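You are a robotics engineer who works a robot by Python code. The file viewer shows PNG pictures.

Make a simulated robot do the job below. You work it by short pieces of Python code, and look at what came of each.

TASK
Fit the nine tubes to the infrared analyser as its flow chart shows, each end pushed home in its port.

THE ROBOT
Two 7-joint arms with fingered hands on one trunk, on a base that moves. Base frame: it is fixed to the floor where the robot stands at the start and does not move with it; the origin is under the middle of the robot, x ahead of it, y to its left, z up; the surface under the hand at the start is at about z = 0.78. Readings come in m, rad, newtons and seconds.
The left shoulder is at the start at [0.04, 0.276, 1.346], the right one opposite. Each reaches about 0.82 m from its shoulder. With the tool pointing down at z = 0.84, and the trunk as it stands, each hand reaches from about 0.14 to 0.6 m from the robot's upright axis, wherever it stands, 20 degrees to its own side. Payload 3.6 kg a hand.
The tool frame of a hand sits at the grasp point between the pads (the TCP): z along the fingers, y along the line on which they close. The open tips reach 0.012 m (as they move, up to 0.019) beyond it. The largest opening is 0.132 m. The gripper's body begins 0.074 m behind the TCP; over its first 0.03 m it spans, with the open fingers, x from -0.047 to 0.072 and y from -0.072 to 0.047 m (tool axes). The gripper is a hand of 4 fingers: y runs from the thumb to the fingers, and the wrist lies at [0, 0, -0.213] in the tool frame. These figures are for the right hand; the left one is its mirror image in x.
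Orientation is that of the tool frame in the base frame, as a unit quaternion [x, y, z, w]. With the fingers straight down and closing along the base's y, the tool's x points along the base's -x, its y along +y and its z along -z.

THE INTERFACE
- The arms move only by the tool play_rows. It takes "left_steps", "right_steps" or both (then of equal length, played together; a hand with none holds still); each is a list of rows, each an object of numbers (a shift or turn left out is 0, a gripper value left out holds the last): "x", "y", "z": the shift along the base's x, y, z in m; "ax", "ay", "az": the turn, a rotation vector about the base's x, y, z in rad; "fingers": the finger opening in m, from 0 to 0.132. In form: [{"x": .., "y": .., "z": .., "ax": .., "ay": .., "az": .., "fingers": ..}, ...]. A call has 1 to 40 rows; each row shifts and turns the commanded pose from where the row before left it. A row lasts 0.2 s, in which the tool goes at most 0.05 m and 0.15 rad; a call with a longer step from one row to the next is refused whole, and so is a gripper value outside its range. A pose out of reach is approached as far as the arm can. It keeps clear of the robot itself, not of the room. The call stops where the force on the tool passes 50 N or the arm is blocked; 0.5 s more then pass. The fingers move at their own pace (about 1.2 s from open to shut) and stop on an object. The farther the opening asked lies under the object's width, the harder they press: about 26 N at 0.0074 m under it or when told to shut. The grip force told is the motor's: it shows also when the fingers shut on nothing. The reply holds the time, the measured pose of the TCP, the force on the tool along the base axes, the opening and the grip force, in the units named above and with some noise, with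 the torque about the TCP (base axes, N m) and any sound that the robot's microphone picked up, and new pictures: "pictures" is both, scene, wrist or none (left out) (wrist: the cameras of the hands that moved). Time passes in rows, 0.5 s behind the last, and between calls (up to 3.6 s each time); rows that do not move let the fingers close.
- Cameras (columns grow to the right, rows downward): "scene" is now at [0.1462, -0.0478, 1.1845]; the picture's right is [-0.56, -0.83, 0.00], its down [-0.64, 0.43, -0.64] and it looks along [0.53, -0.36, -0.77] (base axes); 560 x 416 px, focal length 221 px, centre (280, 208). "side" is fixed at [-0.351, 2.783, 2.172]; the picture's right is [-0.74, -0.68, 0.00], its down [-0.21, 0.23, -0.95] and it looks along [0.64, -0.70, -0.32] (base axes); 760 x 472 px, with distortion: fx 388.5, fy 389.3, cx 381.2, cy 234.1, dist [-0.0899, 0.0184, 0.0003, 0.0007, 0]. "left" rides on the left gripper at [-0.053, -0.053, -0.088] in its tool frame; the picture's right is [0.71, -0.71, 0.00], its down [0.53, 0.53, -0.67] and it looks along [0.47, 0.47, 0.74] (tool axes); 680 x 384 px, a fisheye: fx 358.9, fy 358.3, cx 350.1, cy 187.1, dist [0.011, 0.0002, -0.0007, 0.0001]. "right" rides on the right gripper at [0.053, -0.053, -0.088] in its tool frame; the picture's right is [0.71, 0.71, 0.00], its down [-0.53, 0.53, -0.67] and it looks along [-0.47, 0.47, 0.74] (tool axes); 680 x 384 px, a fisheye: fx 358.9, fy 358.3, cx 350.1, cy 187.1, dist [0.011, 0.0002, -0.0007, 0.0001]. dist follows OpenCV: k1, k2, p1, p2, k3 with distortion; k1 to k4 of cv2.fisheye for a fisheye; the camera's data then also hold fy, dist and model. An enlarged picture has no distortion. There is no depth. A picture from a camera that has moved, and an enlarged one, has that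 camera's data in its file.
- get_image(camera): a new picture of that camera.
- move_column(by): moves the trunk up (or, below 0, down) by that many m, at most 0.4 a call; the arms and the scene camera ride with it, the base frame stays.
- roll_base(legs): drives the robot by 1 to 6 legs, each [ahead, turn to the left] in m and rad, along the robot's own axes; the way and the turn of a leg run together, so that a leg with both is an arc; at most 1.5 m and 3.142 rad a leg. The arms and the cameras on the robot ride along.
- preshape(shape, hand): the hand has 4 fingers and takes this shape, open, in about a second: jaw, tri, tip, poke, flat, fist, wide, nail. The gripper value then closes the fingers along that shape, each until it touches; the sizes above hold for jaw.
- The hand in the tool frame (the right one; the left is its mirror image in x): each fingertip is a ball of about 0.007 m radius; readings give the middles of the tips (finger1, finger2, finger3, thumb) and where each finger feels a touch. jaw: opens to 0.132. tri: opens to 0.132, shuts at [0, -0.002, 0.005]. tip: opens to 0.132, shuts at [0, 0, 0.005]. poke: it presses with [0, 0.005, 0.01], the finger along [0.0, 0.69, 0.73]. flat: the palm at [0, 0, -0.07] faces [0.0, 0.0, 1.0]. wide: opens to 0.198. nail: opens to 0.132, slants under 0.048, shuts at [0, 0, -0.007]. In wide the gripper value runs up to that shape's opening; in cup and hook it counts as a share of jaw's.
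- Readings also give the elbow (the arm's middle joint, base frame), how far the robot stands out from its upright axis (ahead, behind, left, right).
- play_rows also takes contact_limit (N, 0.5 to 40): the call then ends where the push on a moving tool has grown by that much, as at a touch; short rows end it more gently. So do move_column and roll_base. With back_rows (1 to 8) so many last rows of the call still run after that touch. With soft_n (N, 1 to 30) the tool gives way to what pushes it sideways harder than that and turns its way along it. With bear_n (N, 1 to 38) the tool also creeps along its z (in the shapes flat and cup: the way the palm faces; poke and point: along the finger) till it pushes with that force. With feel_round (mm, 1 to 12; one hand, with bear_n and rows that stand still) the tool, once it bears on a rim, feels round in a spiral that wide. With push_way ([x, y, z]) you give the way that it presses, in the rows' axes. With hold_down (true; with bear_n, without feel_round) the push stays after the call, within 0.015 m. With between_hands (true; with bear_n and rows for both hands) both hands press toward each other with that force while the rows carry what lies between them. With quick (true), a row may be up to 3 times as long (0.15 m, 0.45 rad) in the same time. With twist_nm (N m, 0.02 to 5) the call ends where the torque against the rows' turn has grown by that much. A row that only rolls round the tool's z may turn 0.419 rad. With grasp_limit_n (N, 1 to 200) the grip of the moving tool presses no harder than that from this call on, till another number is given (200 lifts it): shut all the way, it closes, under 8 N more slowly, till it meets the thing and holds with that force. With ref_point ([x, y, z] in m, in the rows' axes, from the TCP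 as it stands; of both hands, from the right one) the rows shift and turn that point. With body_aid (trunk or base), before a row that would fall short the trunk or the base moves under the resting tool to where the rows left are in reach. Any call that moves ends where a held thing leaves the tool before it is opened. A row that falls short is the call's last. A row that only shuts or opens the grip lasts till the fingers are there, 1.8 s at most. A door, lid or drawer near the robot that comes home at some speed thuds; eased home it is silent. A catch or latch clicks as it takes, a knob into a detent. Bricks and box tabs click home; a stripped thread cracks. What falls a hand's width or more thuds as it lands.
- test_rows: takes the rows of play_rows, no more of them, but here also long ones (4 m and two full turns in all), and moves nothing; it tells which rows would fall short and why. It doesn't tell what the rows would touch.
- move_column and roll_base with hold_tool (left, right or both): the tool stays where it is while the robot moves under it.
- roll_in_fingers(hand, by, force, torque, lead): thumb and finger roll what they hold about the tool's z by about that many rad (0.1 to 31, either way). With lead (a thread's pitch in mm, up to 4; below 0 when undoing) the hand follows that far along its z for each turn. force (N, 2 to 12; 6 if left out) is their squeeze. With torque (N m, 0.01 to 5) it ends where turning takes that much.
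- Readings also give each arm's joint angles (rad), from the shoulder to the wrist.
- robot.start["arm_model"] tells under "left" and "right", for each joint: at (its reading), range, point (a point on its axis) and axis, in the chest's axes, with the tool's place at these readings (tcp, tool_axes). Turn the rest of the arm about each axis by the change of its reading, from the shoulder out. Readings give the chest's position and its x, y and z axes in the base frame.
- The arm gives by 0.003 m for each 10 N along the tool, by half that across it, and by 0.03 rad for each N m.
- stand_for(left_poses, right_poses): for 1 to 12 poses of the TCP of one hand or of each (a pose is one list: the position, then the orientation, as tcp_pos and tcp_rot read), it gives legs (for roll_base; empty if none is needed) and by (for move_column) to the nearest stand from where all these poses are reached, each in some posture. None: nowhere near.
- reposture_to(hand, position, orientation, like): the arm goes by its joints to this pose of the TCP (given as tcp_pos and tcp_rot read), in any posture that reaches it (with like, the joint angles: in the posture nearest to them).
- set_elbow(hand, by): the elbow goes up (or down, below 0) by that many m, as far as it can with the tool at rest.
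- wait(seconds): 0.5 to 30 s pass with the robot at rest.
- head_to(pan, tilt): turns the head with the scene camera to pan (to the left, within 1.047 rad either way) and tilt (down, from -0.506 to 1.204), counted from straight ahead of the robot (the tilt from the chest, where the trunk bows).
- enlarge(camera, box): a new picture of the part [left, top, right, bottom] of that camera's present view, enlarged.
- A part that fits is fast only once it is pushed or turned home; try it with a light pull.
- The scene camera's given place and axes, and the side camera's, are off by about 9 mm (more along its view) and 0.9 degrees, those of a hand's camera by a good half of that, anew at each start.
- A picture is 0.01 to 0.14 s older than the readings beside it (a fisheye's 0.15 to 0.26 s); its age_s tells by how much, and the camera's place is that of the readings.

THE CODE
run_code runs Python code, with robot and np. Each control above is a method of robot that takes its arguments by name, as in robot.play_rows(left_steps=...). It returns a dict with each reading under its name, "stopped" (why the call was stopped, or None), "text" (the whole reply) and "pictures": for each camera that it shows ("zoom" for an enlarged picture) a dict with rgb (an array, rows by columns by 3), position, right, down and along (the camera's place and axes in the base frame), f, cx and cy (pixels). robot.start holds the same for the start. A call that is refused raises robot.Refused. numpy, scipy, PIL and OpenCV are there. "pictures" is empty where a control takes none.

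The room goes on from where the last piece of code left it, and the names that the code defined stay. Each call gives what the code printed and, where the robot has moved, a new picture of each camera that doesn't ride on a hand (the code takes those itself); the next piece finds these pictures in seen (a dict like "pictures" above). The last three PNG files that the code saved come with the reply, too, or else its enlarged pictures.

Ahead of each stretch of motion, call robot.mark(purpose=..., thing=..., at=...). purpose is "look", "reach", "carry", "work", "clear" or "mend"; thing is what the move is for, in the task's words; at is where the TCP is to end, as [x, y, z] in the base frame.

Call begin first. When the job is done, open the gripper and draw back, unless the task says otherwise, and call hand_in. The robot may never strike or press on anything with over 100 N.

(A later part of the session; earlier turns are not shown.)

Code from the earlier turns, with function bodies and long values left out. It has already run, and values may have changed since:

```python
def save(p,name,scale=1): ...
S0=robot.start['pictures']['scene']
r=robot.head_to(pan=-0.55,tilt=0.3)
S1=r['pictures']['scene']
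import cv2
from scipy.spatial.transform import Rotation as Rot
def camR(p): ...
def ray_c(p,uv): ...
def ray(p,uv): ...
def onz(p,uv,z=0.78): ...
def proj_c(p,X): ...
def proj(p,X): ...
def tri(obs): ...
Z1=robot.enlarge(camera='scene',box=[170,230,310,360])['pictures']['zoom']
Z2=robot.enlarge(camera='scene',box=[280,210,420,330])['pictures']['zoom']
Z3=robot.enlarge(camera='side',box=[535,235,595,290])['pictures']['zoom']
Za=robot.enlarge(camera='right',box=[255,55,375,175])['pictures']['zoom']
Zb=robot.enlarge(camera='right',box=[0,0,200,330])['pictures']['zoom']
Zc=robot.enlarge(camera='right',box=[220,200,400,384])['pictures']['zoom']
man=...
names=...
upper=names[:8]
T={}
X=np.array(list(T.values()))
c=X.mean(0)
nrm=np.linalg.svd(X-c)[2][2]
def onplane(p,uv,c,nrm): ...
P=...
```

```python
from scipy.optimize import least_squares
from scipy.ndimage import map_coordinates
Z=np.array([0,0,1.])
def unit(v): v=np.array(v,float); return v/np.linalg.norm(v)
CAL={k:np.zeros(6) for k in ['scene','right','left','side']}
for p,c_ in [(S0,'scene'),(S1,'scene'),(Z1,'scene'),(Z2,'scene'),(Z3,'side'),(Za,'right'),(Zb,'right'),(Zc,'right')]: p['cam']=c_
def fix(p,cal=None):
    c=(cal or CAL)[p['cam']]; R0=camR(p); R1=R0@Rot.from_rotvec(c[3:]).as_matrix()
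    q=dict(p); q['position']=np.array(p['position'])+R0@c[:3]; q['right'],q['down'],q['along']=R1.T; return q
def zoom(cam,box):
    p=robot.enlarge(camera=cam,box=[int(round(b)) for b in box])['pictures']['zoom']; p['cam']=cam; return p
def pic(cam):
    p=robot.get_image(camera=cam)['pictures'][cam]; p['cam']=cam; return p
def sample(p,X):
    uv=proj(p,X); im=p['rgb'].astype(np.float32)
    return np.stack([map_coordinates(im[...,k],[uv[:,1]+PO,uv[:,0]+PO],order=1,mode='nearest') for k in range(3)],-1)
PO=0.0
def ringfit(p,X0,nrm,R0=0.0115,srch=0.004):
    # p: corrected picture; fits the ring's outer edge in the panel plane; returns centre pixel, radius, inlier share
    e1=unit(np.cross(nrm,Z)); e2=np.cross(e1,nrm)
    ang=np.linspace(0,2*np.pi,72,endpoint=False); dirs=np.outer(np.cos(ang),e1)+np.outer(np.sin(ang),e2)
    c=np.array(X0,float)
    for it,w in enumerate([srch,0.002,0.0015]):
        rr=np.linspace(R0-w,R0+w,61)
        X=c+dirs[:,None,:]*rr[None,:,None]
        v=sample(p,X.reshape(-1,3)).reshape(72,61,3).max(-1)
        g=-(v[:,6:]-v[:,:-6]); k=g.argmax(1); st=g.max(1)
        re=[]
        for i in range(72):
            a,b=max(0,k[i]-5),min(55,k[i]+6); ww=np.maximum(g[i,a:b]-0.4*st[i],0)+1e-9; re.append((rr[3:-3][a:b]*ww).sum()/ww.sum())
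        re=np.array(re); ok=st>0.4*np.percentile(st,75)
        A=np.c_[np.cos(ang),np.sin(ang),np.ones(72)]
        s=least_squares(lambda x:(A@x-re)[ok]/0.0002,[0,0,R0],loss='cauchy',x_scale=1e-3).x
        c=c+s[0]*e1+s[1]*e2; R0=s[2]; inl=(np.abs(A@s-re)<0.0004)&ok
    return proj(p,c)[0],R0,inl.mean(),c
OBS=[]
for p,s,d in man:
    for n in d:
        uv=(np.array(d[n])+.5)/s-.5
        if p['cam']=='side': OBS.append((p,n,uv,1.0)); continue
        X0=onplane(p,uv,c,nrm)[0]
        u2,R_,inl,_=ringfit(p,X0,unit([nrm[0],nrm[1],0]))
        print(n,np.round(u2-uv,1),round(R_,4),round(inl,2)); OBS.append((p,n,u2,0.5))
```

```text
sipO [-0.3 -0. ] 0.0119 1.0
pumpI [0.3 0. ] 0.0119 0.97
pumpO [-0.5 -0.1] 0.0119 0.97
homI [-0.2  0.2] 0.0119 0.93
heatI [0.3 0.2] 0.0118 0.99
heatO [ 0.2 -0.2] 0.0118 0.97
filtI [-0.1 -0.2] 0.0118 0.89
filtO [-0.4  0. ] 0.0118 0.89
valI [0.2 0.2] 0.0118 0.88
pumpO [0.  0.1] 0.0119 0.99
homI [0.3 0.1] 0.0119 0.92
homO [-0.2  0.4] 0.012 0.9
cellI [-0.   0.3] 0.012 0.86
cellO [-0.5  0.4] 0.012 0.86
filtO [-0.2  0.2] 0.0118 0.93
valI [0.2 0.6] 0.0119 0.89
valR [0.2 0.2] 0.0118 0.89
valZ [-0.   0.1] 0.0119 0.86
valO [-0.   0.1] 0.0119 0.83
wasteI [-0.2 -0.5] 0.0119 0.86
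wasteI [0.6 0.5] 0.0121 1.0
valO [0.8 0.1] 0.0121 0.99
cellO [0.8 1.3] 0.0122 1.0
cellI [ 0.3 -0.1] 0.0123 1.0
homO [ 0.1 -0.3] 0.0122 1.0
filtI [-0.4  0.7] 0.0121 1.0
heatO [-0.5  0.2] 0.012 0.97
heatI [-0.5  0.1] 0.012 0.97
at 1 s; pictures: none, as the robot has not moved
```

```python
PAN=dict(x=0.597,h=-0.218,zl=0.84,zu=0.96,s={n:v for n,v in zip(names,[0.055,0.147,0.197,0.285,0.335,0.423,0.473,0.575,0.04,0.09,0.16,0.21,0.283,0.333,0.383,0.433,0.508,0.58])})
def frame(P=None):
    P=P or PAN; n=np.array([np.cos(P['h']),np.sin(P['h']),0]); sdir=np.array([n[1],-n[0],0]); return np.array([P['x'],-0.083,0]),n,sdir
def port(n,P=None):
    P=P or PAN; o,N_,S_=frame(P); return o+S_*P['s'][n]+Z*(P['zu'] if n in upper else P['zl'])
def W(s,d,z): o,N_,S_=frame(); return o+S_*s-N_*d+Z*z
def SD(X): o,N_,S_=frame(); X=np.array(X); return np.stack([(X-o)@S_,-(X-o)@N_,X[...,2]],-1)
EXTRA=[]  # free points: list of (obs list, z or None)
cams=['scene','right','left','side']
def BA(verbose=True):
    global PAN,CAL
    ex0=[tri([(fix(p),uv) for p,uv in o]) for o,_ in EXTRA]
    x0=np.r_[PAN['x'],PAN['h'],PAN['zl'],PAN['zu'],[PAN['s'][n] for n in names],np.concatenate([CAL[k] for k in cams]),np.ravel(ex0)]
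    def unpack(x):
        return dict(x=x[0],h=x[1],zl=x[2],zu=x[3],s=dict(zip(names,x[4:22]))),{k:x[22+6*i:28+6*i] for i,k in enumerate(cams)},x[46:].reshape(-1,3)
    groups={}
    for p,n,uv,sg in OBS: groups.setdefault(id(p),(p,[]))[1].append((n,uv,sg))
    def res(x):
        P,C,E=unpack(x); out=[]
        for p,l in groups.values():
            q=fix(p,C); X=np.array([port(n,P) for n,_,_ in l]); dist=np.linalg.norm(X-q['position'],axis=1)
            e=(proj(q,X)-np.array([u for _,u,_ in l]))/p['f']*dist[:,None]
            out.append((e/(0.0002 if p['cam']!='side' else 0.0015)).ravel())
        for (o,zz),X in zip(EXTRA,E):
            for p,uv in o:
                q=fix(p,C); out.append((proj(q,X)[0]-uv)/p['f']*np.linalg.norm(X-q['position'])/0.0005)
        for k in cams:
            sc=1 if k in('scene','side') else 0.55
            out.append(C[k]/(np.array([.005,.005,.008,.009,.009,.009])*sc))
        s=P['s']
        out.append(np.array([s[a]-s[b]-0.05 for a,b in [('pumpO','pumpI'),('homO','homI'),('cellO','cellI'),('heatO','heatI'),('filtO','filtI'),('valR','valI'),('valZ','valR'),('valO','valZ')]])/0.0005)
        return np.concatenate(out)
    r_=least_squares(res,x0,x_scale=0.01,loss='soft_l1',f_scale=3)
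    PAN,CAL,E=unpack(r_.x)
    if verbose:
        print('rms',np.sqrt(np.mean(r_.fun**2)),{k:round(v,4) for k,v in PAN.items() if k!='s'},{k:round(v,4) for k,v in PAN['s'].items()}); print(CAL)
        cov=np.linalg.inv(r_.jac.T@r_.jac); print('sd',np.sqrt(np.diag(cov))[[0,1,2,3,4]],np.sqrt(np.diag(cov))[22:34])
    return E
BA()
def rect(p,s0,s1,z0,z1,d=0,ppm=3000):
    ss=np.arange(s0,s1,1/ppm); zz=np.arange(z1,z0,-1/ppm); o,N_,S_=frame()
    X=o+S_*ss[None,:,None]+Z*zz[:,None,None]-N_*d
    return sample(fix(p),X.reshape(-1,3)).reshape(len(zz),len(ss),3).astype(np.uint8)
save(rect(Z1,-0.02,0.35,0.76,1.08),'a.png')
save(rect(Z3,-0.02,0.64,0.76,1.08,ppm=2000),'b.png')
```

```text
rms 0.2631949701502907 {'x': np.float64(0.5869), 'h': np.float64(-0.2202), 'zl': np.float64(0.8283), 'zu': np.float64(0.9531)} {'sipO': np.float64(0.0555), 'pumpI': np.float64(0.1503), 'pumpO': np.float64(0.2002), 'homI': np.float64(0.2901), 'homO': np.float64(0.3401), 'cellI': np.float64(0.4299), 'cellO': np.float64(0.4798), 'rinO': np.float64(0.579), 'heatI': np.float64(0.0406), 'heatO': np.float64(0.0905), 'filtI': np.float64(0.1653), 'filtO': np.float64(0.2153), 'valI': np.float64(0.2902), 'valR': np.float64(0.3402), 'valZ': np.float64(0.3901), 'valO': np.float64(0.44), 'wasteI': np.float64(0.5149), 'zeroO': np.float64(0.5904)}
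{'scene': array([-0.0009,  0.0025, -0.0086, -0.0046, -0.001 , -0.0032]), 'right': array([-0.0012,  0.0002, -0.0021,  0.0037, -0.0029, -0.0034]), 'left': array([ 0.,  0.,  0., -0.,  0., -0.]), 'side': array([-0.0013,  0.001 ,  0.0007, -0.01  , -0.008 ,  0.0086])}
sd [0.003  0.003  0.0032 0.0031 0.0031] [0.0028 0.0029 0.0031 0.0025 0.003  0.0014 0.0026 0.0024 0.0034 0.0021 0.0029 0.0032]
at 1 s; pictures: a.png, b.png
```

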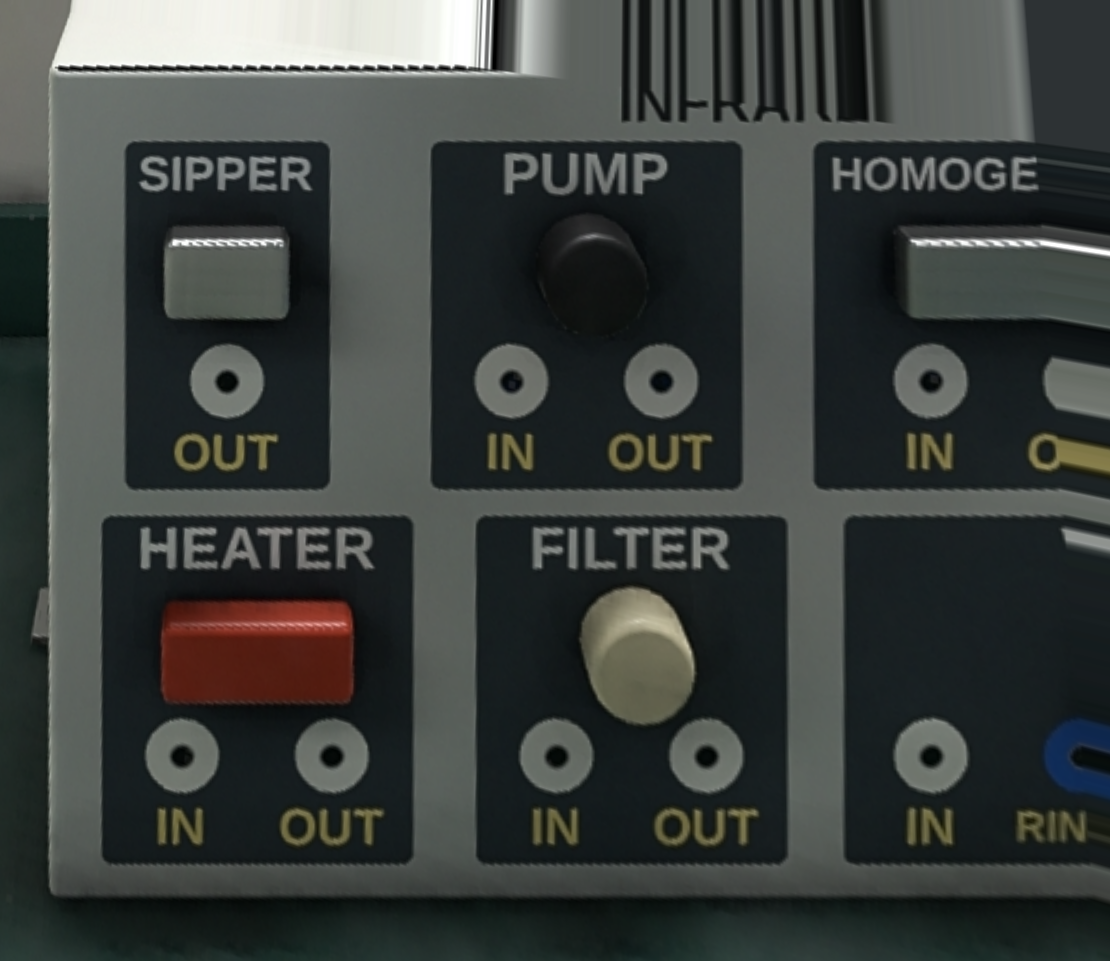

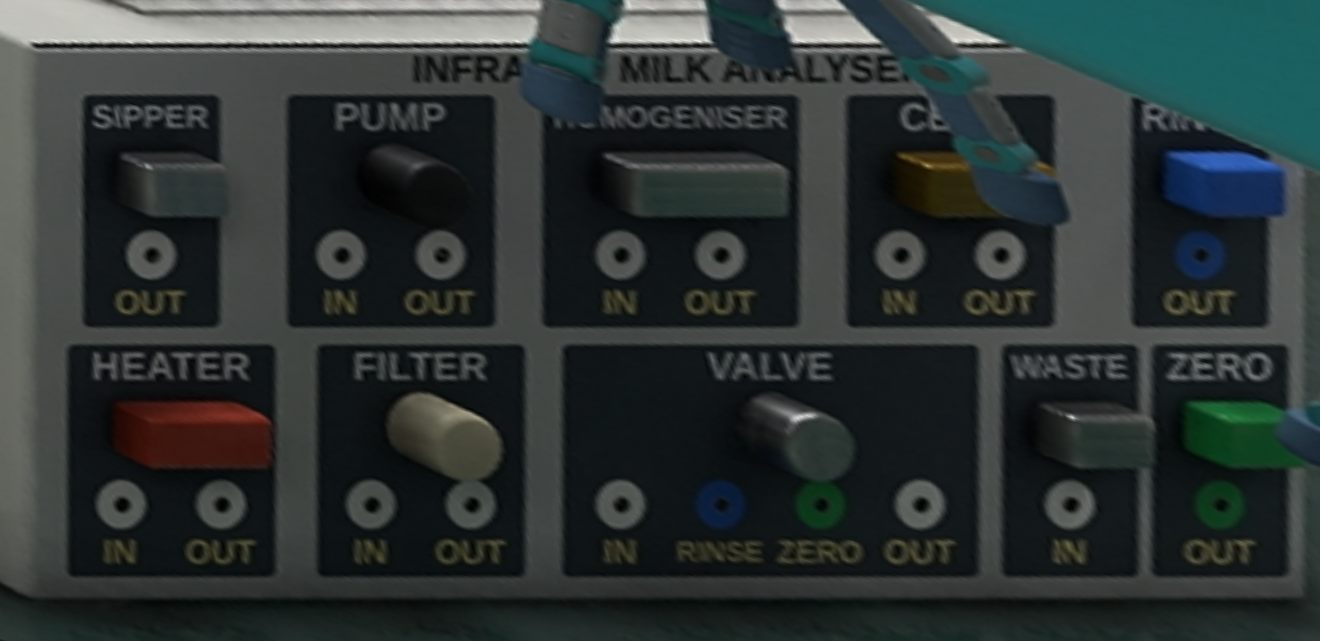

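```python
AM=robot.start['arm_model']
last=r
def fk(q,hand='right',chest=None,full=False):
    m=AM[hand]; R=np.eye(3); t=np.zeros(3); pts=[];ax=[]
    for i in range(7):
        a=np.array(m['axis'][i]);a=a/np.linalg.norm(a);p=np.array(m['point'][i])
        pts.append(R@p+t);ax.append(R@a)
        Ri=Rot.from_rotvec(a*(q[i]-m['at'][i])).as_matrix()
        t=R@(p-Ri@p)+t; R=R@Ri
    ch=np.array(last['chest position'] if chest is None else chest); Rc=np.array(last['chest axes']).T
    P=Rc@(R@np.array(m['tcp'])+t)+ch; Rt=Rc@R@np.array(m['tool_axes']).T
    if full: return P,Rt,np.array(pts)@Rc.T+ch,np.array(ax)@Rc.T
    return P,Rt
def ik(P,Rt,q0,hand='right',chest=None,margin=0.05,it=80):
    rg=np.array(AM[hand]['range']);lo=rg[:,0]+margin;hi=rg[:,1]-margin;q=np.clip(np.array(q0,float),lo,hi)
    for k in range(it):
        p,R,pts,ax=fk(q,hand,chest,True)
        e=np.r_[P-p,0.3*Rot.from_matrix(Rt@R.T).as_rotvec()]
        if np.linalg.norm(e)<2e-4: break
        J=np.r_[np.cross(ax,p-pts).T,0.3*ax.T]
        for _ in range(3):
            dq=J.T@np.linalg.solve(J@J.T+1e-3*np.eye(6),e)
            bl=((q<=lo+1e-9)&(dq<0))|((q>=hi-1e-9)&(dq>0))
            if not bl.any(): break
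            J[:,bl]=0
        dq*=min(1,0.3/max(np.abs(dq).max(),1e-9)); q=np.clip(q+dq,lo,hi)
    return q,np.linalg.norm(e)
def handR(f,th,phi=0,side=-1):
    # f: plug axis (nose); th: tool's tilt from vertical; phi: roll about plug axis (+ = wrist to the right); side -1: camera right
    f=unit(f); l=unit(np.cross(Z,f)); v=np.cross(f,l)
    z=np.sin(th)*f-np.cos(th)*v; u=np.cos(th)*f+np.sin(th)*v
    c_=side*l; e=side*u
    R=np.c_[(c_+e)/2**.5,(e-c_)/2**.5,z]
    return Rot.from_rotvec(f*phi).as_matrix()@R
def hd(deg):  # direction at deg to the left of the panel's inward normal
    a=PAN['h']+np.radians(deg); return np.array([np.cos(a),np.sin(a),0])
qr=np.array(last['right_joint angles']); print(fk(qr))
th=np.radians(50)
for dz in [0,-0.1,-0.2]:
    ch=np.array(last['chest position'])+[0,0,dz]; print('trunk',dz)
    for phi in [0,70]:
        for n in ['heatI','filtO','valO','zeroO','sipO','homO','rinO']:
            q,e=ik(port(n)-hd(0)*0.02,handR(hd(0),th,np.radians(phi)),qr,chest=ch); print(' ',phi,n,np.round(q,2),round(e,3))
    for nm,s,d,h in [('Br',0.27,0.12,-100),('Cl',0.34,0.13,90),('Cr',0.72,0.14,-90),('Dr',0.78,0.19,-90),('Gl',-0.045,0.19,90),('Fl',-0.02,0.37,90),('Fr',0.35,0.33,-90),('Hr',0.45,0.38,-90),('Er',0.54,0.28,-90)]:
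        q,e=ik(W(s,d,0.79),handR(hd(h),th),qr,chest=ch); print(' ',nm,np.round(q,2),round(e,3))
```

```text
(array([ 0.2973, -0.3792,  0.9885]), array([[-1.    ,  0.0005, -0.0022],
       [ 0.0005,  1.    , -0.0005],
       [ 0.0023, -0.0005, -1.    ]]))
trunk 0
  0 heatI [ 0.76  0.2  -1.31  1.02 -0.12 -1.07 -0.63] 0.0
  0 filtO [ 0.48  0.64 -1.1   1.44 -0.21 -0.95 -0.75] 0.0
  0 valO [ 0.14  0.95 -0.71  1.39 -0.14 -0.46 -0.94] 0.0
  0 zeroO [ 0.13  1.05 -0.68  1.    0.23  0.01 -1.25] 0.0
  0 sipO [ 0.87  0.45 -1.25  1.55  0.08 -1.39 -0.74] 0.0
  0 homO [ 0.33  1.11 -0.84  1.9   0.09 -0.95 -0.95] 0.0
  0 rinO [-0.01  1.4  -0.58  1.5   0.41 -0.23 -1.21] 0.0
  70 heatI [ 0.3   0.06 -0.37  0.85 -0.21  0.27 -0.69] 0.0
  70 filtO [ 0.24  0.57 -0.75  1.02  0.45  0.43 -0.82] 0.0
  70 valO [ 0.44  0.67 -1.39  0.19  0.77  1.17 -0.37] 0.003
  70 zeroO [ 0.38  0.81 -1.38  0.08  0.71  1.28 -0.22] 0.069
  70 sipO [ 0.23  0.33 -0.54  1.52 -0.12 -0.22 -0.52] 0.0
  70 homO [ 0.2   1.14 -0.87  1.49  0.9   0.42 -0.88] 0.0
  70 rinO [ 0.29  0.75  0.75  0.44  1.73 -1.39 -2.95] 0.002
  Br [ 0.85 -0.   -1.06  0.19  0.45 -1.57  0.19] 0.002
  Cl [ 0.89  0.81 -2.41  0.8   0.75  1.05 -1.94] 0.0
  Cr [ 0.35  0.84 -0.8   0.62  0.31 -1.03 -0.25] 0.0
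  Dr [ 0.22  0.92 -0.75  0.63  0.33 -0.91 -0.26] 0.0
  Gl [ 0.99  0.33 -1.97  1.1   0.81  0.19 -1.97] 0.0
  Fl [ 0.47  0.49 -1.59  1.63  0.04 -0.31 -1.82] 0.0
  Fr [ 0.45  0.62 -1.5   1.64  0.56 -1.96  0.81] 0.0
  Hr [-0.07  0.76 -1.03  1.8   0.05 -1.93  0.45] 0.0
  Er [ 0.04  0.91 -0.91  1.59  0.18 -1.68  0.26] 0.0
trunk -0.1
  0 heatI [ 0.86  0.38 -1.28  1.43  0.05 -1.33 -0.72] 0.0
  0 filtO [ 0.56  0.81 -1.07  1.79 -0.01 -1.18 -0.85] 0.0
  0 valO [ 0.13  1.2  -0.68  1.74  0.11 -0.64 -1.  ] 0.0
  0 zeroO [ 0.02  1.34 -0.61  1.4   0.4  -0.17 -1.24] 0.0
  0 sipO [ 1.02  0.55 -1.19  1.76  0.27 -1.57 -0.79] 0.0
  0 homO [ 0.42  1.28 -0.73  2.11  0.34 -1.09 -1.02] 0.0
  0 rinO [-0.08  1.7  -0.49  1.71  0.61 -0.26 -1.16] 0.0
  70 heatI [ 0.23  0.25 -0.53  1.4  -0.2  -0.14 -0.52] 0.0
  70 filtO [ 0.12  0.71 -0.56  1.51  0.44  0.08 -0.81] 0.0
  70 valO [ 0.33  1.2  -1.18  1.14  0.83  0.79 -0.62] 0.0
  70 zeroO [ 0.29  0.71  0.91  0.46  1.56 -1.4  -2.95] 0.02
  70 sipO [ 0.32  0.48 -0.59  1.83 -0.02 -0.53 -0.45] 0.0
  70 homO [ 0.08  1.31 -0.59  1.79  1.02  0.21 -0.91] 0.0
  70 rinO [-0.01  0.93  0.38  1.    2.22 -1.11 -2.62] 0.0
  Br [ 0.95  0.45 -1.41  1.09  0.95 -1.95  0.51] 0.0
  Cl [ 1.21  1.08 -2.49  1.3   0.68  0.9  -1.98] 0.0
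  Cr [ 0.22  1.16 -0.73  1.2   0.44 -1.33 -0.22] 0.0
  Dr [ 0.05  1.26 -0.68  1.21  0.48 -1.17 -0.22] 0.0
  Gl [ 1.04  0.57 -1.73  1.54  1.05 -0.12 -2.29] 0.0
  Fl [ 0.49  0.6  -1.47  2.02  0.25 -0.6  -1.99] 0.0
  Fr [ 0.84  0.74 -1.8   2.03  1.   -1.95  1.17] 0.0
  Hr [ 0.55  1.05 -1.73  2.21  0.66 -1.96  1.06] 0.0
  Er [ 0.04  1.14 -0.86  1.98  0.35 -1.88  0.29] 0.0
trunk -0.2
  0 heatI [ 1.01  0.48 -1.22  1.68  0.22 -1.53 -0.77] 0.0
  0 filtO [ 0.68  0.94 -1.    2.03  0.2  -1.36 -0.91] 0.0
  0 valO [ 0.15  1.44 -0.59  1.97  0.36 -0.74 -1.05] 0.0
  0 zeroO [-0.06  1.63 -0.53  1.63  0.6  -0.22 -1.21] 0.0
  0 sipO [ 1.19  0.61 -1.1   1.87  0.47 -1.71 -0.83] 0.0
  0 homO [ 0.54  1.42 -0.59  2.22  0.63 -1.21 -1.1 ] 0.0
  0 rinO [ 0.    2.04 -0.6   1.8   0.93 -0.14 -1.19] 0.0
  70 heatI [ 0.31  0.41 -0.6   1.74 -0.09 -0.47 -0.44] 0.0
  70 filtO [ 0.09  0.82 -0.42  1.84  0.45 -0.2  -0.73] 0.0
  70 valO [ 0.23  1.46 -0.96  1.51  0.87  0.61 -0.6 ] 0.0
  70 zeroO [ 0.06  0.92  0.36  0.83  2.22 -1.18 -2.72] 0.0
  70 sipO [ 0.5   0.61 -0.59  2.03  0.12 -0.8  -0.37] 0.0
  70 homO [-0.03  1.47 -0.31  1.97  1.18  0.04 -0.9 ] 0.0
  70 rinO [ 0.08  1.71 -0.76  1.25  0.58  0.92 -0.05] 0.0
  Br [ 1.25  0.63 -1.64  1.41  1.35 -1.96  0.69] 0.0
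  Cl [ 1.48  1.34 -2.5   1.59  0.4   0.81 -1.75] 0.0
  Cr [ 0.17  1.41 -0.64  1.5   0.61 -1.47 -0.24] 0.0
  Dr [-0.06  1.53 -0.56  1.5   0.66 -1.27 -0.21] 0.0
  Gl [ 0.97  0.7  -1.37  1.82  1.12 -0.48 -2.39] 0.0
  Fl [ 0.45  0.61 -1.23  2.32  0.44 -0.94 -2.12] 0.0
  Fr [ 1.12  0.84 -1.86  2.33  1.28 -1.96  1.34] 0.0
  Hr [ 0.92  1.12 -1.96  2.46  0.95 -1.96  1.26] 0.017
  Er [ 0.18  1.43 -0.9   2.28  0.64 -1.96  0.42] 0.0
at 1 s; pictures: none, as the robot has not moved
```

```python
robot.mark(purpose='reach',thing='tubes and ports',at=[0.298,-0.38,0.93])
r=robot.move_column(by=-0.06); print(r['text'])
robot.mark(purpose='look',thing='tubes and ports',at=[0.298,-0.38,0.93])
last=r=robot.head_to(pan=-0.62,tilt=0.80)
print(r['right_tcp_pos'],r['chest position'],r['chest axes'])
S2=pic('scene'); R2=pic('right'); print(R2['position'],R2['along'],S2['position'])
def topview(p,s0=-0.25,s1=0.9,d0=-0.05,d1=0.45,z=0.7873,ppm=1000):
    ss=np.arange(s0,s1,1/ppm); dd=np.arange(d0,d1,1/ppm); o,N_,S_=frame()
    X=o+S_*ss[None,:,None]-N_*dd[:,None,None]+Z*z
    q=fix(p); X=X.reshape(-1,3); im=sample(q,X); uv=proj(q,X); h,w=p['rgb'].shape[:2]
    bad=(uv[:,0]<0)|(uv[:,1]<0)|(uv[:,0]>w-1)|(uv[:,1]>h-1)|((X-q['position'])@q['along']<=0); im[bad]=0
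    return im.reshape(len(dd),len(ss),3).astype(np.uint8)
def grid(im,s0,d0,ppm,step=0.1):
    im=np.ascontiguousarray(im); h,w=im.shape[:2]
    for s in np.arange(np.ceil(s0/step)*step,s0+w/ppm,step):
        x=int(round((s-s0)*ppm)); cv2.line(im,(x,0),(x,10),(255,255,0),1); cv2.putText(im,'%.2f'%s,(x-15,22),0,0.4,(255,255,0),1)
        for d in np.arange(np.ceil(d0/step)*step,d0+h/ppm,step): cv2.circle(im,(x,int(round((d-d0)*ppm))),1,(255,255,0),-1)
    for d in np.arange(np.ceil(d0/step)*step,d0+h/ppm,step):
        y=int(round((d-d0)*ppm)); cv2.putText(im,'%.2f'%d,(2,y+4),0,0.4,(255,255,0),1)
    return im
def tablemap(name='map.png',s0=-0.25,s1=0.9,d0=-0.05,d1=0.45,ppm=1200):
    out=topview(pic('scene'),s0,s1,d0,d1,ppm=ppm)
    for b in [(0,100,280,308),(0,208,280,416),(280,208,560,416),(280,60,560,268),(140,90,420,298),(330,110,530,258)]:
        t=topview(zoom('scene',b),s0,s1,d0,d1,ppm=ppm); m=t.max(-1)>0; out[m]=t[m]
    save(grid(out,s0,d0,ppm),name)
tablemap()
```

```text
time: 2.7
left_tcp_pos: [0.4192, -0.0173, 1.1234]
left_tcp_rot: [0.0, 1.0, 0.0, 0.0]
left_ft_force: [-0.6, 0.6, 0.0]
left_torque: [0.01, 0.03, -0.02]
left_finger_gap: 0.1321
left_gripper_force: 0.0
left_shape: jaw
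left_fingertips: [[-0.0726, -0.0008, 0.0055], [-0.0002, 0.0725, 0.0053], [0.0734, 0.0, 0.0053], [0.0005, -0.0732, 0.0052]]
left_joint angles: [1.703, 0.4, -1.3, 1.496, -1.417, 1.562, -0.133]
left_elbow: [0.3519, 0.2629, 1.3357]
right_tcp_pos: [0.2982, -0.3798, 0.9291]
right_tcp_rot: [0.0, 1.0, 0.0, 0.0]
right_ft_force: [0.5, 0.7, 0.0]
right_torque: [0.0, -0.02, 0.0]
right_finger_gap: 0.1319
right_gripper_force: 0.0
right_shape: jaw
right_fingertips: [[0.0722, -0.0002, 0.0055], [0.0, 0.0715, 0.005], [-0.0722, 0.0001, 0.0049], [0.0005, -0.072, 0.005]]
right_joint angles: [0.335, 1.393, -0.702, 2.248, 1.206, -1.379, -0.677]
right_elbow: [0.101, -0.5827, 1.2078]
trunk travel left (down, up): [-0.54, 0.136]
robot x, y, heading: [0.0005, 0.0013, -0.004]
stands out: [0.499, 0.258, 0.35, 0.65]
chest position: [0.0023, 0.0008, 1.2656]
chest axes: [[1.0, 0.0, -0.0053], [0.0, 1.0, 0.0], [0.0053, 0.0, 1.0]]
head pan, tilt: [-0.55, 0.3]
[0.2983, -0.3798, 0.9286] [0.0026, 0.0007, 1.2655] [[1.0, 0.0, -0.0055], [0.0, 1.0, 0.0001], [0.0055, -0.0001, 1.0]]
[ 0.2459 -0.4325  1.0168] [ 0.4694  0.4719 -0.7463] [ 0.1489 -0.0519  1.1334]
at 4 s; pictures: scene, side, map.png
```

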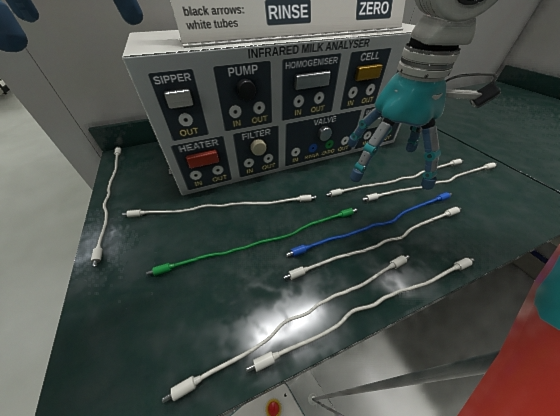

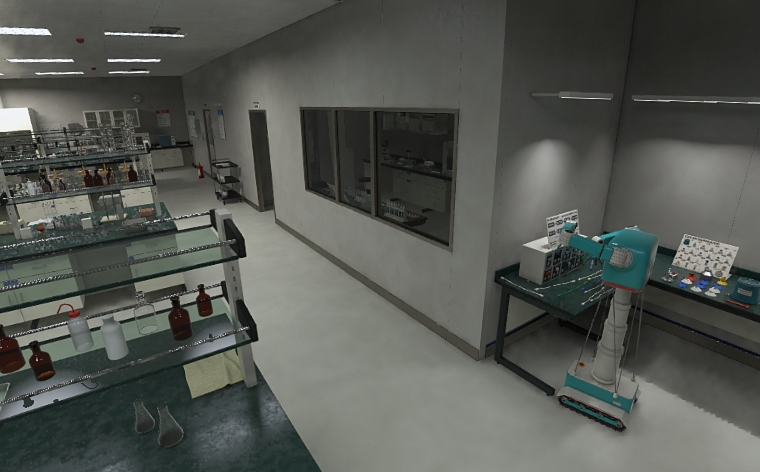

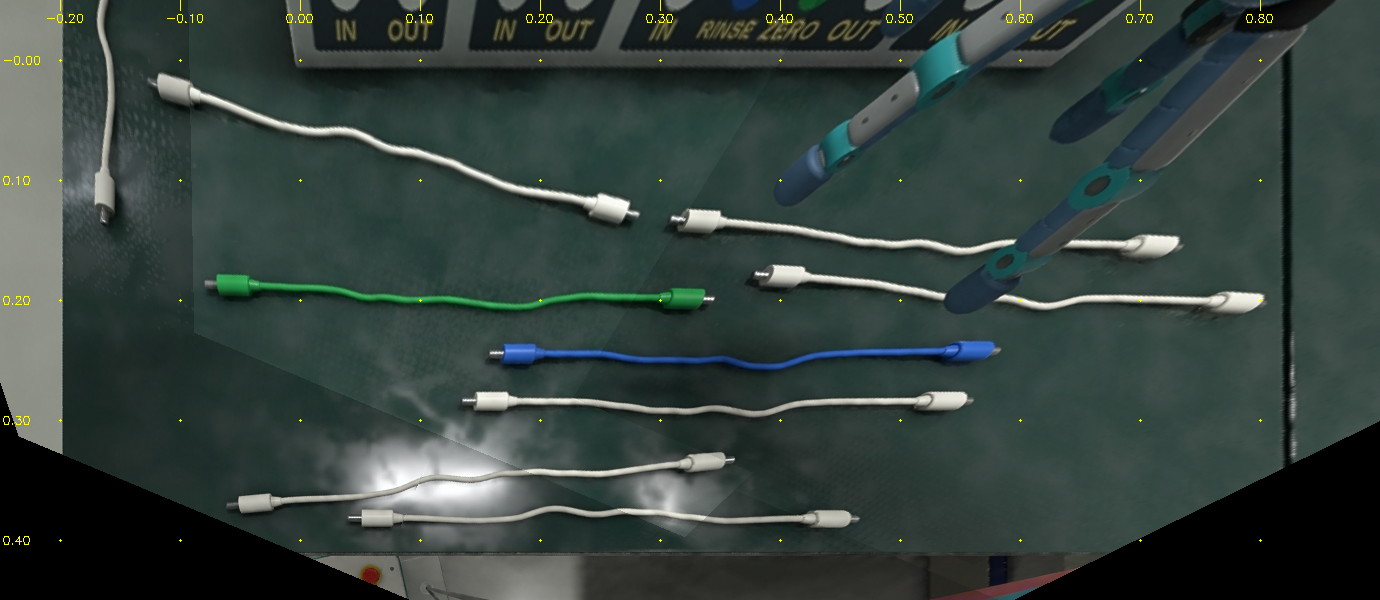

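```python
import time
def zoomat(cam,X,rad,base=None,minw=None):
    base=base or pic(cam); q=fix(base); uv=proj(q,X)[0]; h,w=base['rgb'].shape[:2]
    dv=np.array(X)-q['position']; dist=np.linalg.norm(dv)
    if dv@q['along']<0.2*dist or not(0<uv[0]<w and 0<uv[1]<h): return None
    a=unit(np.cross(dv,[0.3,0.2,0.9])); b=unit(np.cross(dv,a))
    U=proj(q,[np.array(X)+rad*(np.cos(t)*a+np.sin(t)*b) for t in np.linspace(0,6.28,12)])
    hw=max(np.abs(U-uv).max(),minw or (46 if cam=='scene' else 40))
    hh=hw*(0.75 if cam=='scene' and hw<=46 else 1)
    return zoom(cam,[max(0,uv[0]-hw),max(0,uv[1]-hh),min(w,uv[0]+hw),min(h,uv[1]+hh)])
def obs_ports(cam,ns=None,add=True,thr=0.8,maxd=0.8):
    base=pic(cam); out={}; N_=frame()[1]; zs=[]
    for n in ns or names:
        X=port(n); q=fix(base); dv=X-q['position']
        if np.linalg.norm(dv)>maxd or unit(dv)@N_<0.3: continue
        zp=None
        for z_ in zs:
            U=proj(fix(z_),[X+0.018*v for v in (Z,-Z,frame()[2],-frame()[2])]); h,w=z_['rgb'].shape[:2]
            if (U>0).all() and (U[:,0]<w).all() and (U[:,1]<h).all(): zp=z_
        if zp is None:
            zp=zoomat(cam,X,0.02,base)
            if zp is None: continue
            zs.append(zp)
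        try: uv,R_,inl,c_=ringfit(fix(zp),X,N_,0.012,0.005)
        except Exception as e: continue
        if inl>thr and abs(R_-0.012)<0.0006:
            out[n]=(np.round((SD(c_)-SD(X))[[0,2]]*1000,1).tolist(),round(R_*1000,2))
            if add:
                OBS.append((zp,n,uv,0.5))
    return out
t=time.time()
print(obs_ports('scene')); print(obs_ports('right')); print(time.time()-t)
BA()
PL=dict(R=0.0074,L=0.026,r=0.003,l=0.011,rl=0.009)
def plug_edges(C,F,a,parts=('side','front','rear','pin')):
    # silhouette samples: 3D points, and a second point to give the outward way
    R_,L_=PL['R'],PL['L']; pts=[];tan=[];tag=[]
    v=C-F; vp=v-(v@a)*a; D=np.linalg.norm(vp); e1=vp/D; e2=np.cross(a,e1)
    def side(r_,t0,t1,n,nm):
        al=np.arccos(r_/D)
        for sg in(1,-1):
            rad=np.cos(al)*e1+sg*np.sin(al)*e2
            for t in np.linspace(t0,t1,n): pts.append(F+a*t+r_*rad);tan.append(sg*a);tag.append(nm)
    def arc(r_,t,sgn,n,nm,lim=75):
        far=(v@a-t)*sgn>0
        for al in np.radians(np.linspace(-lim,lim,n))+(np.pi if far else 0):
            pts.append(F+a*t+r_*(np.cos(al)*e1+np.sin(al)*e2));tan.append((-np.sin(al)*e1+np.cos(al)*e2));tag.append(nm)
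    if 'side' in parts: side(R_,-L_+0.002,-0.001,16,'side')
    if 'front' in parts: arc(R_-0.0001,0,1,17,'front')
    if 'rear' in parts: arc(R_-0.0003,-L_,-1,11,'rear')
    if 'pin' in parts:
        side(PL['r'],0.003,PL['l']-0.001,5,'pin'); arc(PL['r']-0.0003,PL['l'],1,5,'pin',60)
    return np.array(pts),np.array(tan),np.array(tag)
def plugness(rgb,col):
    x=rgb.astype(np.float32)
    if col=='w': return x.min(-1)
    if col=='g': return 2*np.maximum(x[...,1]-np.maximum(x[...,0],x[...,2]),0)
    if col=='b': return 1.6*np.maximum(x[...,2]-x[...,1],0)
def draw_plug(q,F,a,im=None,color=(255,0,0)):
    im=np.ascontiguousarray(q['rgb'].copy()) if im is None else im
    P,_,_=plug_edges(q['position'],F,a)
    for u in proj(q,P): cv2.circle(im,(int(round(u[0]*8)),int(round(u[1]*8))),10,color,-1,cv2.LINE_AA,3)
    return im
def fit_plug(ps,F,a,col='w',zfix=None,srch=(0.005,0.003,0.0015,0.001,0.0007),parts=('side','front','rear'),prior=None,minstep=18,mask=None):
    qs=[fix(p) for p in ps]; ims=[cv2.GaussianBlur(plugness(p['rgb'],col),(0,0),0.8) for p in ps]
    F=np.array(F,float);a=unit(a);F0=F.copy();a0=a.copy()
    for w in srch:
        data=[]
        for k_,(q,im) in enumerate(zip(qs,ims)):
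            P,Tn,tag=plug_edges(q['position'],F,a,parts); U=proj(q,P); tt=proj(q,P+1e-4*Tn)-U; tt/=np.linalg.norm(tt,axis=1)[:,None]; nn=np.c_[tt[:,1],-tt[:,0]]
            cen=proj(q,F-a*PL['L']/2)[0]; nn*=np.sign(((U-cen)*nn).sum(1))[:,None]
            dist=np.linalg.norm(F-q['position']); ppm=q['f']/((F-q['position'])@q['along'])
            off=np.linspace(-w-0.0004,w+0.0004,81)*ppm; kk=max(1,int(round(max(0.0003*ppm,1.2)/(off[1]-off[0]))))
            S=U[:,None,:]+nn[:,None,:]*off[None,:,None]
            v=map_coordinates(im,[S[...,1],S[...,0]],order=1,mode='nearest')
            g=v[:,:-2*kk]-v[:,2*kk:]; oo=off[kk:-kk]; j=(g*(1-0.4*(oo/oo[-1])**2)).argmax(1); st=g[np.arange(len(g)),j]
            o_=np.array([ (lambda ww,x:(ww*x).sum()/ww.sum())(np.maximum(g[i,max(0,j[i]-kk):j[i]+kk+1]-0.5*st[i],0)+1e-9,oo[max(0,j[i]-kk):j[i]+kk+1]) for i in range(len(g))])
            h,wd=im.shape; ok=(st>minstep)&(U[:,0]>2)&(U[:,1]>2)&(U[:,0]<wd-3)&(U[:,1]<h-3)
            if mask is not None: ok&=mask(q,P)
            data.append((q,U+nn*o_[:,None],nn,ok,ppm,tag))
        b1=unit(np.cross(Z,a));b2=np.cross(a,b1)
        def res(x,raw=False):
            F_=F+x[:3];a_=unit(a+x[3]*b1+x[4]*b2);out=[]
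            for q,M,nn,ok,ppm,tag in data:
                P,_,_=plug_edges(q['position'],F_,a_,parts); e=((proj(q,P)-M)*nn).sum(1)/ppm
                out.append(e[ok]/max(0.00015,w/8))
            if raw: return out
            if zfix is not None: out.append([(F_[2]-zfix)/0.0001,a_[2]/0.003])
            pr=prior or (0.02,0.5)
            return np.r_[np.concatenate(out),(F_-F0)/pr[0],(a_-a0)/pr[1]]
        s=least_squares(res,np.zeros(5),loss='cauchy',x_scale=[1e-3]*3+[0.05]*2); x=s.x
        inl=[(int((np.abs(e)<2).sum()),len(d_[3])) for e,d_ in zip(res(x,True),data)]
        F=F+x[:3];a=unit(a+x[3]*b1+x[4]*b2)
    return F,a,inl
def heading(a): return (np.degrees(np.arctan2(a[1],a[0])-PAN['h'])+180)%360-180
def montage(ims,name,h=520):
    save(np.hstack([cv2.resize(i,(int(i.shape[1]*h/i.shape[0]),h),interpolation=cv2.INTER_AREA) for i in ims]),name)
TZ=0.78
F=W(0.389,0.18,TZ+0.0074);a=hd(90)
ps=[zoomat(c_,F-a*0.013,0.035) for c_ in('scene','right')]
for pp,zf in [(ps[:1],TZ+0.0074),(ps[1:],TZ+0.0074),(ps,None)]:
    F1,a1,inl=fit_plug(pp,F,a,zfix=zf); print(SD(F1),heading(a1),a1[2],inl)
montage([draw_plug(fix(p),F1,a1) for p in ps],'a.png')
```

```text
{'sipO': ([-0.4, 1.0], np.float64(12.16)), 'pumpI': ([-0.3, 1.1], np.float64(12.16)), 'pumpO': ([-0.3, 1.1], np.float64(12.18)), 'homI': ([-0.2, 1.2], np.float64(12.17)), 'homO': ([-0.3, 1.2], np.float64(12.19)), 'cellI': ([-0.2, 1.2], np.float64(12.19)), 'cellO': ([-0.2, 1.3], np.float64(12.19)), 'heatI': ([-0.4, 0.8], np.float64(12.17)), 'heatO': ([-0.3, 0.9], np.float64(12.19)), 'filtI': ([-0.2, 1.0], np.float64(12.19)), 'filtO': ([-0.2, 1.0], np.float64(12.21)), 'valI': ([-0.1, 1.0], np.float64(12.19)), 'valR': ([-0.1, 1.1], np.float64(12.17)), 'valZ': ([-0.1, 1.1], np.float64(12.22)), 'valO': ([-0.1, 1.1], np.float64(12.2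)), 'wasteI': ([-0.0, 1.2], np.float64(12.18))}
{'homI': ([1.2, -0.1], np.float64(12.09)), 'homO': ([0.9, -0.0], np.float64(12.09)), 'heatI': ([1.9, -0.3], np.float64(12.13)), 'heatO': ([1.9, -0.2], np.float64(12.13)), 'filtI': ([1.7, -0.0], np.float64(12.12)), 'valZ': ([0.8, 0.5], np.float64(12.13)), 'valO': ([0.7, 0.6], np.float64(12.11))}
29.15317988395691
rms 0.9438504363276409 {'x': np.float64(0.5892), 'h': np.float64(-0.2192), 'zl': np.float64(0.8303), 'zu': np.float64(0.9551)} {'sipO': np.float64(0.0561), 'pumpI': np.float64(0.1509), 'pumpO': np.float64(0.2008), 'homI': np.float64(0.2906), 'homO': np.float64(0.3405), 'cellI': np.float64(0.4303), 'cellO': np.float64(0.4805), 'rinO': np.float64(0.5798), 'heatI': np.float64(0.0412), 'heatO': np.float64(0.0911), 'filtI': np.float64(0.1659), 'filtO': np.float64(0.2159), 'valI': np.float64(0.2908), 'valR': np.float64(0.3407), 'valZ': np.float64(0.3909), 'valO': np.float64(0.4407), 'wasteI': np.float64(0.5156), 'zeroO': np.float64(0.5911)}
{'scene': array([-0.0013,  0.0003, -0.0069, -0.004 , -0.0017, -0.0033]), 'right': array([-0.001 ,  0.0007, -0.0023, -0.0002, -0.0084, -0.0083]), 'left': array([ 0.,  0., -0., -0., -0.,  0.]), 'side': array([-0.0008,  0.0006,  0.0016, -0.0095, -0.0085,  0.0083])}
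sd [0.0014 0.001  0.0012 0.0011 0.0023] [0.0027 0.0006 0.0004 0.0012 0.0007 0.0002 0.0011 0.0018 0.0021 0.0011 0.0011 0.0016]
[0.39   0.179  0.7874] 89.15962749418941 0.0020827981425173905 [(25, 60)]
[0.39   0.1797 0.7874] 89.07852276161697 0.010419141510926173 [(24, 60)]
[0.3898 0.179  0.7882] 88.4503809766984 0.0891382456585832 [(34, 60), (33, 60)]
at 4 s; pictures: a.png
```

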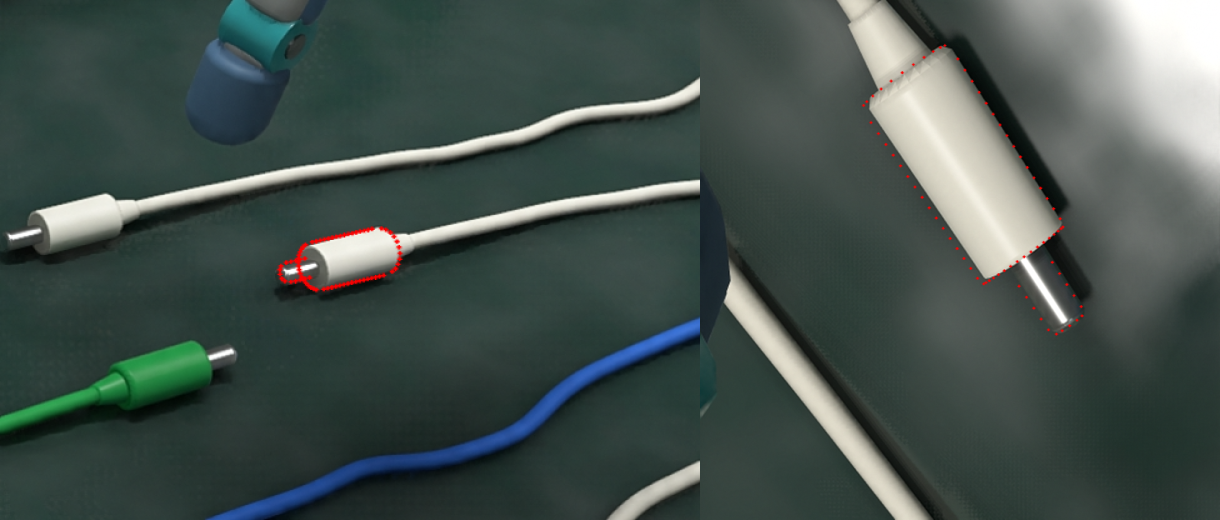

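```python
for R_,L_ in [(0.007,0.026),(0.007,0.025),(0.0068,0.026),(0.0072,0.026),(0.007,0.0255)]:
    PL['R']=R_;PL['L']=L_
    F1,a1,inl=fit_plug(ps,F,a); print(R_,L_,SD(F1),heading(a1),a1[2],inl)
PL['R']=0.007;PL['L']=0.026
def skey(p): return (p['cam'],)+tuple(np.round(p['position'],4))+tuple(np.round(p['along'],4))
def BA(verbose=True,sig_t=0.0006,sig_r=0.001):
    global PAN,CAL,NU
    keys=sorted({skey(p) for p,_,_,_ in OBS if p['cam']!='side'}); K=len(keys)
    x0=np.r_[PAN['x'],PAN['h'],PAN['zl'],PAN['zu'],[PAN['s'][n] for n in names],CAL['scene'],CAL['right'],CAL['side'],np.zeros(6*K)]
    cp=np.array([p['position'] for p,_,_,_ in OBS]); cR=np.array([camR(p) for p,_,_,_ in OBS]); rc=np.array([ray_c(p,uv)[0] for p,_,uv,_ in OBS])
    ci=np.array([['scene','right','side'].index(p['cam']) for p,_,_,_ in OBS]); ki=np.array([keys.index(skey(p)) if p['cam']!='side' else K for p,_,_,_ in OBS]); ni=np.array([names.index(n) for _,n,_,_ in OBS])
    sg=np.where(ci==2,0.0015,0.00015)
    def unpack(x): return dict(x=x[0],h=x[1],zl=x[2],zu=x[3],s=dict(zip(names,x[4:22]))),x[22:40].reshape(3,6),np.r_[x[40:],np.zeros(6)].reshape(-1,6)
    def res(x):
        P,C,Nu=unpack(x); X=np.array([port(n,P) for n in names])[ni]; c=C[ci]+Nu[ki]
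        o=cp+np.einsum('nij,nj->ni',cR,c[:,:3]); d=np.einsum('nij,nj->ni',cR,Rot.from_rotvec(c[:,3:]).apply(rc))
        e=np.cross(X-o,d)/sg[:,None]; s=P['s']
        return np.r_[e.ravel(),(C/(np.array([.005,.005,.008,.009,.009,.009])*np.array([[1],[.55],[1]]))).ravel(),(Nu[:K]/([sig_t]*3+[sig_r]*3)).ravel(),
            np.array([s[a]-s[b]-0.05 for a,b in [('pumpO','pumpI'),('homO','homI'),('cellO','cellI'),('heatO','heatI'),('filtO','filtI'),('valR','valI'),('valZ','valR'),('valO','valZ')]])/0.0001,(s['rinO']-s['cellO']-0.1)/0.002]
    r_=least_squares(res,x0,x_scale=0.01,loss='soft_l1',f_scale=3)
    PAN,C,Nu=unpack(r_.x); CAL['scene'],CAL['right'],CAL['side']=C; NU=dict(zip(keys,Nu))
    if verbose:
        print('rms %.2f'%np.sqrt(np.mean(r_.fun**2)),{k:round(float(v),4) for k,v in PAN.items() if k!='s'},np.array(list(PAN['s'].values()))); print(C[:2]); print('nuis',np.round(Nu[:K]*1000,1)[-6:])
        cov=np.linalg.inv(r_.jac.T@r_.jac); print('sd',np.sqrt(np.diag(cov))[[0,1,2,3,4]],np.sqrt(np.diag(cov))[22:34])
BA()
# mount of the hand camera (as given) from the readings so far
for rr,p in [(robot.start,robot.start['pictures']['right']),(last,R2)]:
    Rt=Rot.from_quat(rr['right_tcp_rot']).as_matrix(); print(Rt.T@(p['position']-rr['right_tcp_pos']),(Rt.T@camR(p)).T)
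```

```text
0.007 0.026 [0.3897 0.1793 0.7879] 89.33059929493209 0.0575148122511266 [(50, 60), (30, 60)]
0.007 0.025 [0.3901 0.1792 0.7878] 86.7297931767381 0.00963882442214996 [(40, 60), (52, 60)]
0.0068 0.026 [0.3899 0.1791 0.7878] 87.68804648353893 0.041272038151799716 [(41, 60), (43, 60)]
0.0072 0.026 [0.3898 0.179  0.7878] 87.88739293441108 0.056715306682620696 [(48, 60), (34, 60)]
0.007 0.0255 [0.3901 0.1793 0.7879] 86.92039004066419 0.015182705527907875 [(35, 60), (54, 60)]
rms 0.23 {'x': 0.5892, 'h': -0.2196, 'zl': 0.8291, 'zu': 0.9541} [0.0564 0.1513 0.2013 0.2913 0.3413 0.4313 0.4813 0.581  0.0414 0.0914 0.1664 0.2164 0.2914 0.3414 0.3914 0.4413 0.5164 0.5918]
[[-0.0007  0.001  -0.0071 -0.0043 -0.0018 -0.0031]
 [-0.0027  0.0009 -0.0026  0.0022 -0.003  -0.004 ]]
nuis [[-0.5  0.  -0.   0.9 -0.4 -0.5]
 [ 0.4  0.  -0.  -0.8  0.3  0.3]
 [ 0.   0.1  0.2 -0.  -0.1  0.1]
 [-0.  -0.1 -0.2 -0.   0.  -0.2]]
sd [0.002  0.0023 0.002  0.0019 0.0027] [0.0028 0.0016 0.0017 0.0017 0.0019 0.0015 0.0019 0.0021 0.0026 0.0016 0.002  0.0024]
[ 0.0519 -0.0524 -0.0875] [[ 0.7074  0.7068  0.0012]
 [-0.5259  0.5275 -0.6672]
 [-0.4722  0.4714  0.7449]]
[ 0.0524 -0.0527 -0.0882] [[ 0.7081  0.7061 -0.0011]
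 [-0.5274  0.528  -0.6656]
 [-0.4694  0.4719  0.7463]]
at 4 s; pictures: none, as the robot has not moved
```

```python
from scipy.spatial.transform import Slerp
PL['L']=0.0257
def cur(hand='right'):
    return np.array(last[hand+'_tcp_pos']),Rot.from_quat(last[hand+'_tcp_rot']).as_matrix()
def plan(wps,hand='right',v=0.035,w=0.11,blend=0.03,n=None,start=None,ease=True):
    # wps: list of (P,R or None,gap or None); smooth path, returns poses
    P0,R0=start or cur(hand); Ps=[P0];Rs=[R0];Gs=[GAP[hand]]
    for P,R,g in wps: Ps.append(np.array(P,float));Rs.append(Rs[-1] if R is None else R);Gs.append(Gs[-1] if g is None else g)
    Ps=np.array(Ps); RR=Rot.from_matrix(np.array(Rs))
    cost=np.array([max(np.linalg.norm(Ps[i+1]-Ps[i])/v,(RR[i+1]*RR[i].inv()).magnitude()/w,abs(Gs[i+1]-Gs[i])/0.02,0.2) for i in range(len(wps))]); tk=np.r_[0,np.cumsum(cost)]
    tt=np.linspace(0,tk[-1],600); PP=np.stack([np.interp(tt,tk,Ps[:,k]) for k in range(3)],1)
    for i in range(1,len(wps)):  # round the corners
        l0=np.linalg.norm(Ps[i]-Ps[i-1]);l1=np.linalg.norm(Ps[i+1]-Ps[i])
        if min(l0,l1)<1e-4: continue
        f0=min(0.5,blend/l0);f1=min(0.5,blend/l1); ta=tk[i]-f0*cost[i-1];tb=tk[i]+f1*cost[i]
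        A=Ps[i]+(Ps[i-1]-Ps[i])*f0;B=Ps[i]+(Ps[i+1]-Ps[i])*f1; m=(tt>ta)&(tt<tb); u=((tt[m]-ta)/(tb-ta))[:,None]
        PP[m]=(1-u)**2*A+2*u*(1-u)*Ps[i]+u**2*B
    N=n or int(np.ceil(tk[-1]+(1.2 if ease and tk[-1]>1 else 0)))
    wt=np.ones(N)
    if ease and N>=4: wt[0]=0.55;wt[-1]=0.35;wt[-2]=0.8
    ts=np.minimum(np.cumsum(wt)/wt.sum()*tk[-1],tk[-1]); sl=Slerp(tk,RR)
    return [(P0,R0,Gs[0])]+[(np.array([np.interp(t,tt,PP[:,k]) for k in range(3)]),sl(t).as_matrix(),float(np.interp(t,tk,Gs))) for t in ts]
def torows(poses):
    rows=[];gl=poses[0][2]
    for i,((Pa,Ra,ga),(Pb,Rb,gb)) in enumerate(zip(poses[:-1],poses[1:])):
        d=Pb-Pa;rv=Rot.from_matrix(Rb@Ra.T).as_rotvec(); row=dict(x=float(d[0]),y=float(d[1]),z=float(d[2]),ax=float(rv[0]),ay=float(rv[1]),az=float(rv[2]))
        gend=poses[-1][2]
        if abs(gb-gl)>=0.0035 :
            if 0<abs(gend-gb)<0.0035: gb=gend
            row['fingers']=float(gb); gl=gb
        rows.append(row)
    return rows
GAP={'right':0.132,'left':0.132}
def brief(r,hand='right'):
    P=np.array(r[hand+'_tcp_pos'])
    print('t',r['time'],'stop',r['stopped'],'sdz',SD(P),'F',r[hand+'_ft_force'],'T',r[hand+'_torque'],'gap',r[hand+'_finger_gap'],'grip',r[hand+'_gripper_force'],'q',r[hand+'_joint angles'])
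    extra=[l for l in r['text'].split('\n') if not any(l.startswith(k) for k in ['time:','left_','right_tcp','right_ft','right_torque','right_finger_gap','right_gripper','right_shape','right_fingertips','right_joint','right_elbow','trunk travel','robot x','stands out','chest ','head pan'])]
    if extra: print(extra)
def play(rows=None,left=None,quiet=False,**kw):
    global last
    if rows is not None: kw['right_steps']=rows
    if left is not None: kw['left_steps']=left
    last=robot.play_rows(**kw)
    for h,rs in(('right',rows),('left',left)):
        for x in rs or []:
            if 'fingers' in x: GAP[h]=x['fingers']
    if not quiet: brief(last,'right' if rows is not None else 'left')
    return last
def tipz(r_): return -0.069+np.sqrt(0.081**2-(r_-0.04)**2)
UD=np.array([-1,-1,0])/2**.5   # 'up' diagonal in the tool frame, camera on the right
def lowmid(half,side=-1): return -side*UD*(-half)+np.array([0,0,tipz(half*2**.5)])
TH=np.radians(50); BACK=0.021
def grasp_pose(F,a,th=TH,back=BACK,side=-1):
    f=unit([a[0],a[1],0]); R=handR(f,th,0,side); return F-f*back-R@lowmid(0.014,side),R
FD,aD=F1,hd(88)
Pg,Rg=grasp_pose(FD,aD); print(SD(Pg),Rg@UD)
rows=torows(plan([(Pg+Z*0.035,Rg,0.042)]))
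Pl,Rl=cur('left')
lrows=torows(plan([([0.38,0.27,1.12],None,None)],hand='left',n=len(rows)))
print(len(rows),robot.test_rows(right_steps=rows,left_steps=lrows)['text'])
```

```text
[0.4094 0.1797 0.8047] [0.1618 0.6221 0.766 ]
22 right hand would fall short: row 15, 16, 17, 18, 19, 20, 21 (row 15: joint 7 at its end (1 is at the shoulder); short by 0.003 m and 0.052 rad; another posture of the arm reaches the last pose; with body_aid the robot looks for a place from which the rows are in reach)
left fingertips at the last pose, as now bent (base frame): [[0.452, 0.27, 1.117], [0.378, 0.343, 1.117], [0.306, 0.27, 1.117], [0.379, 0.197, 1.117]]
right fingertips at the last pose, as now bent (base frame): [[0.366, -0.484, 0.799], [0.268, -0.459, 0.799], [0.284, -0.395, 0.877], [0.384, -0.421, 0.877]]
at 4 s; pictures: scene, side
```

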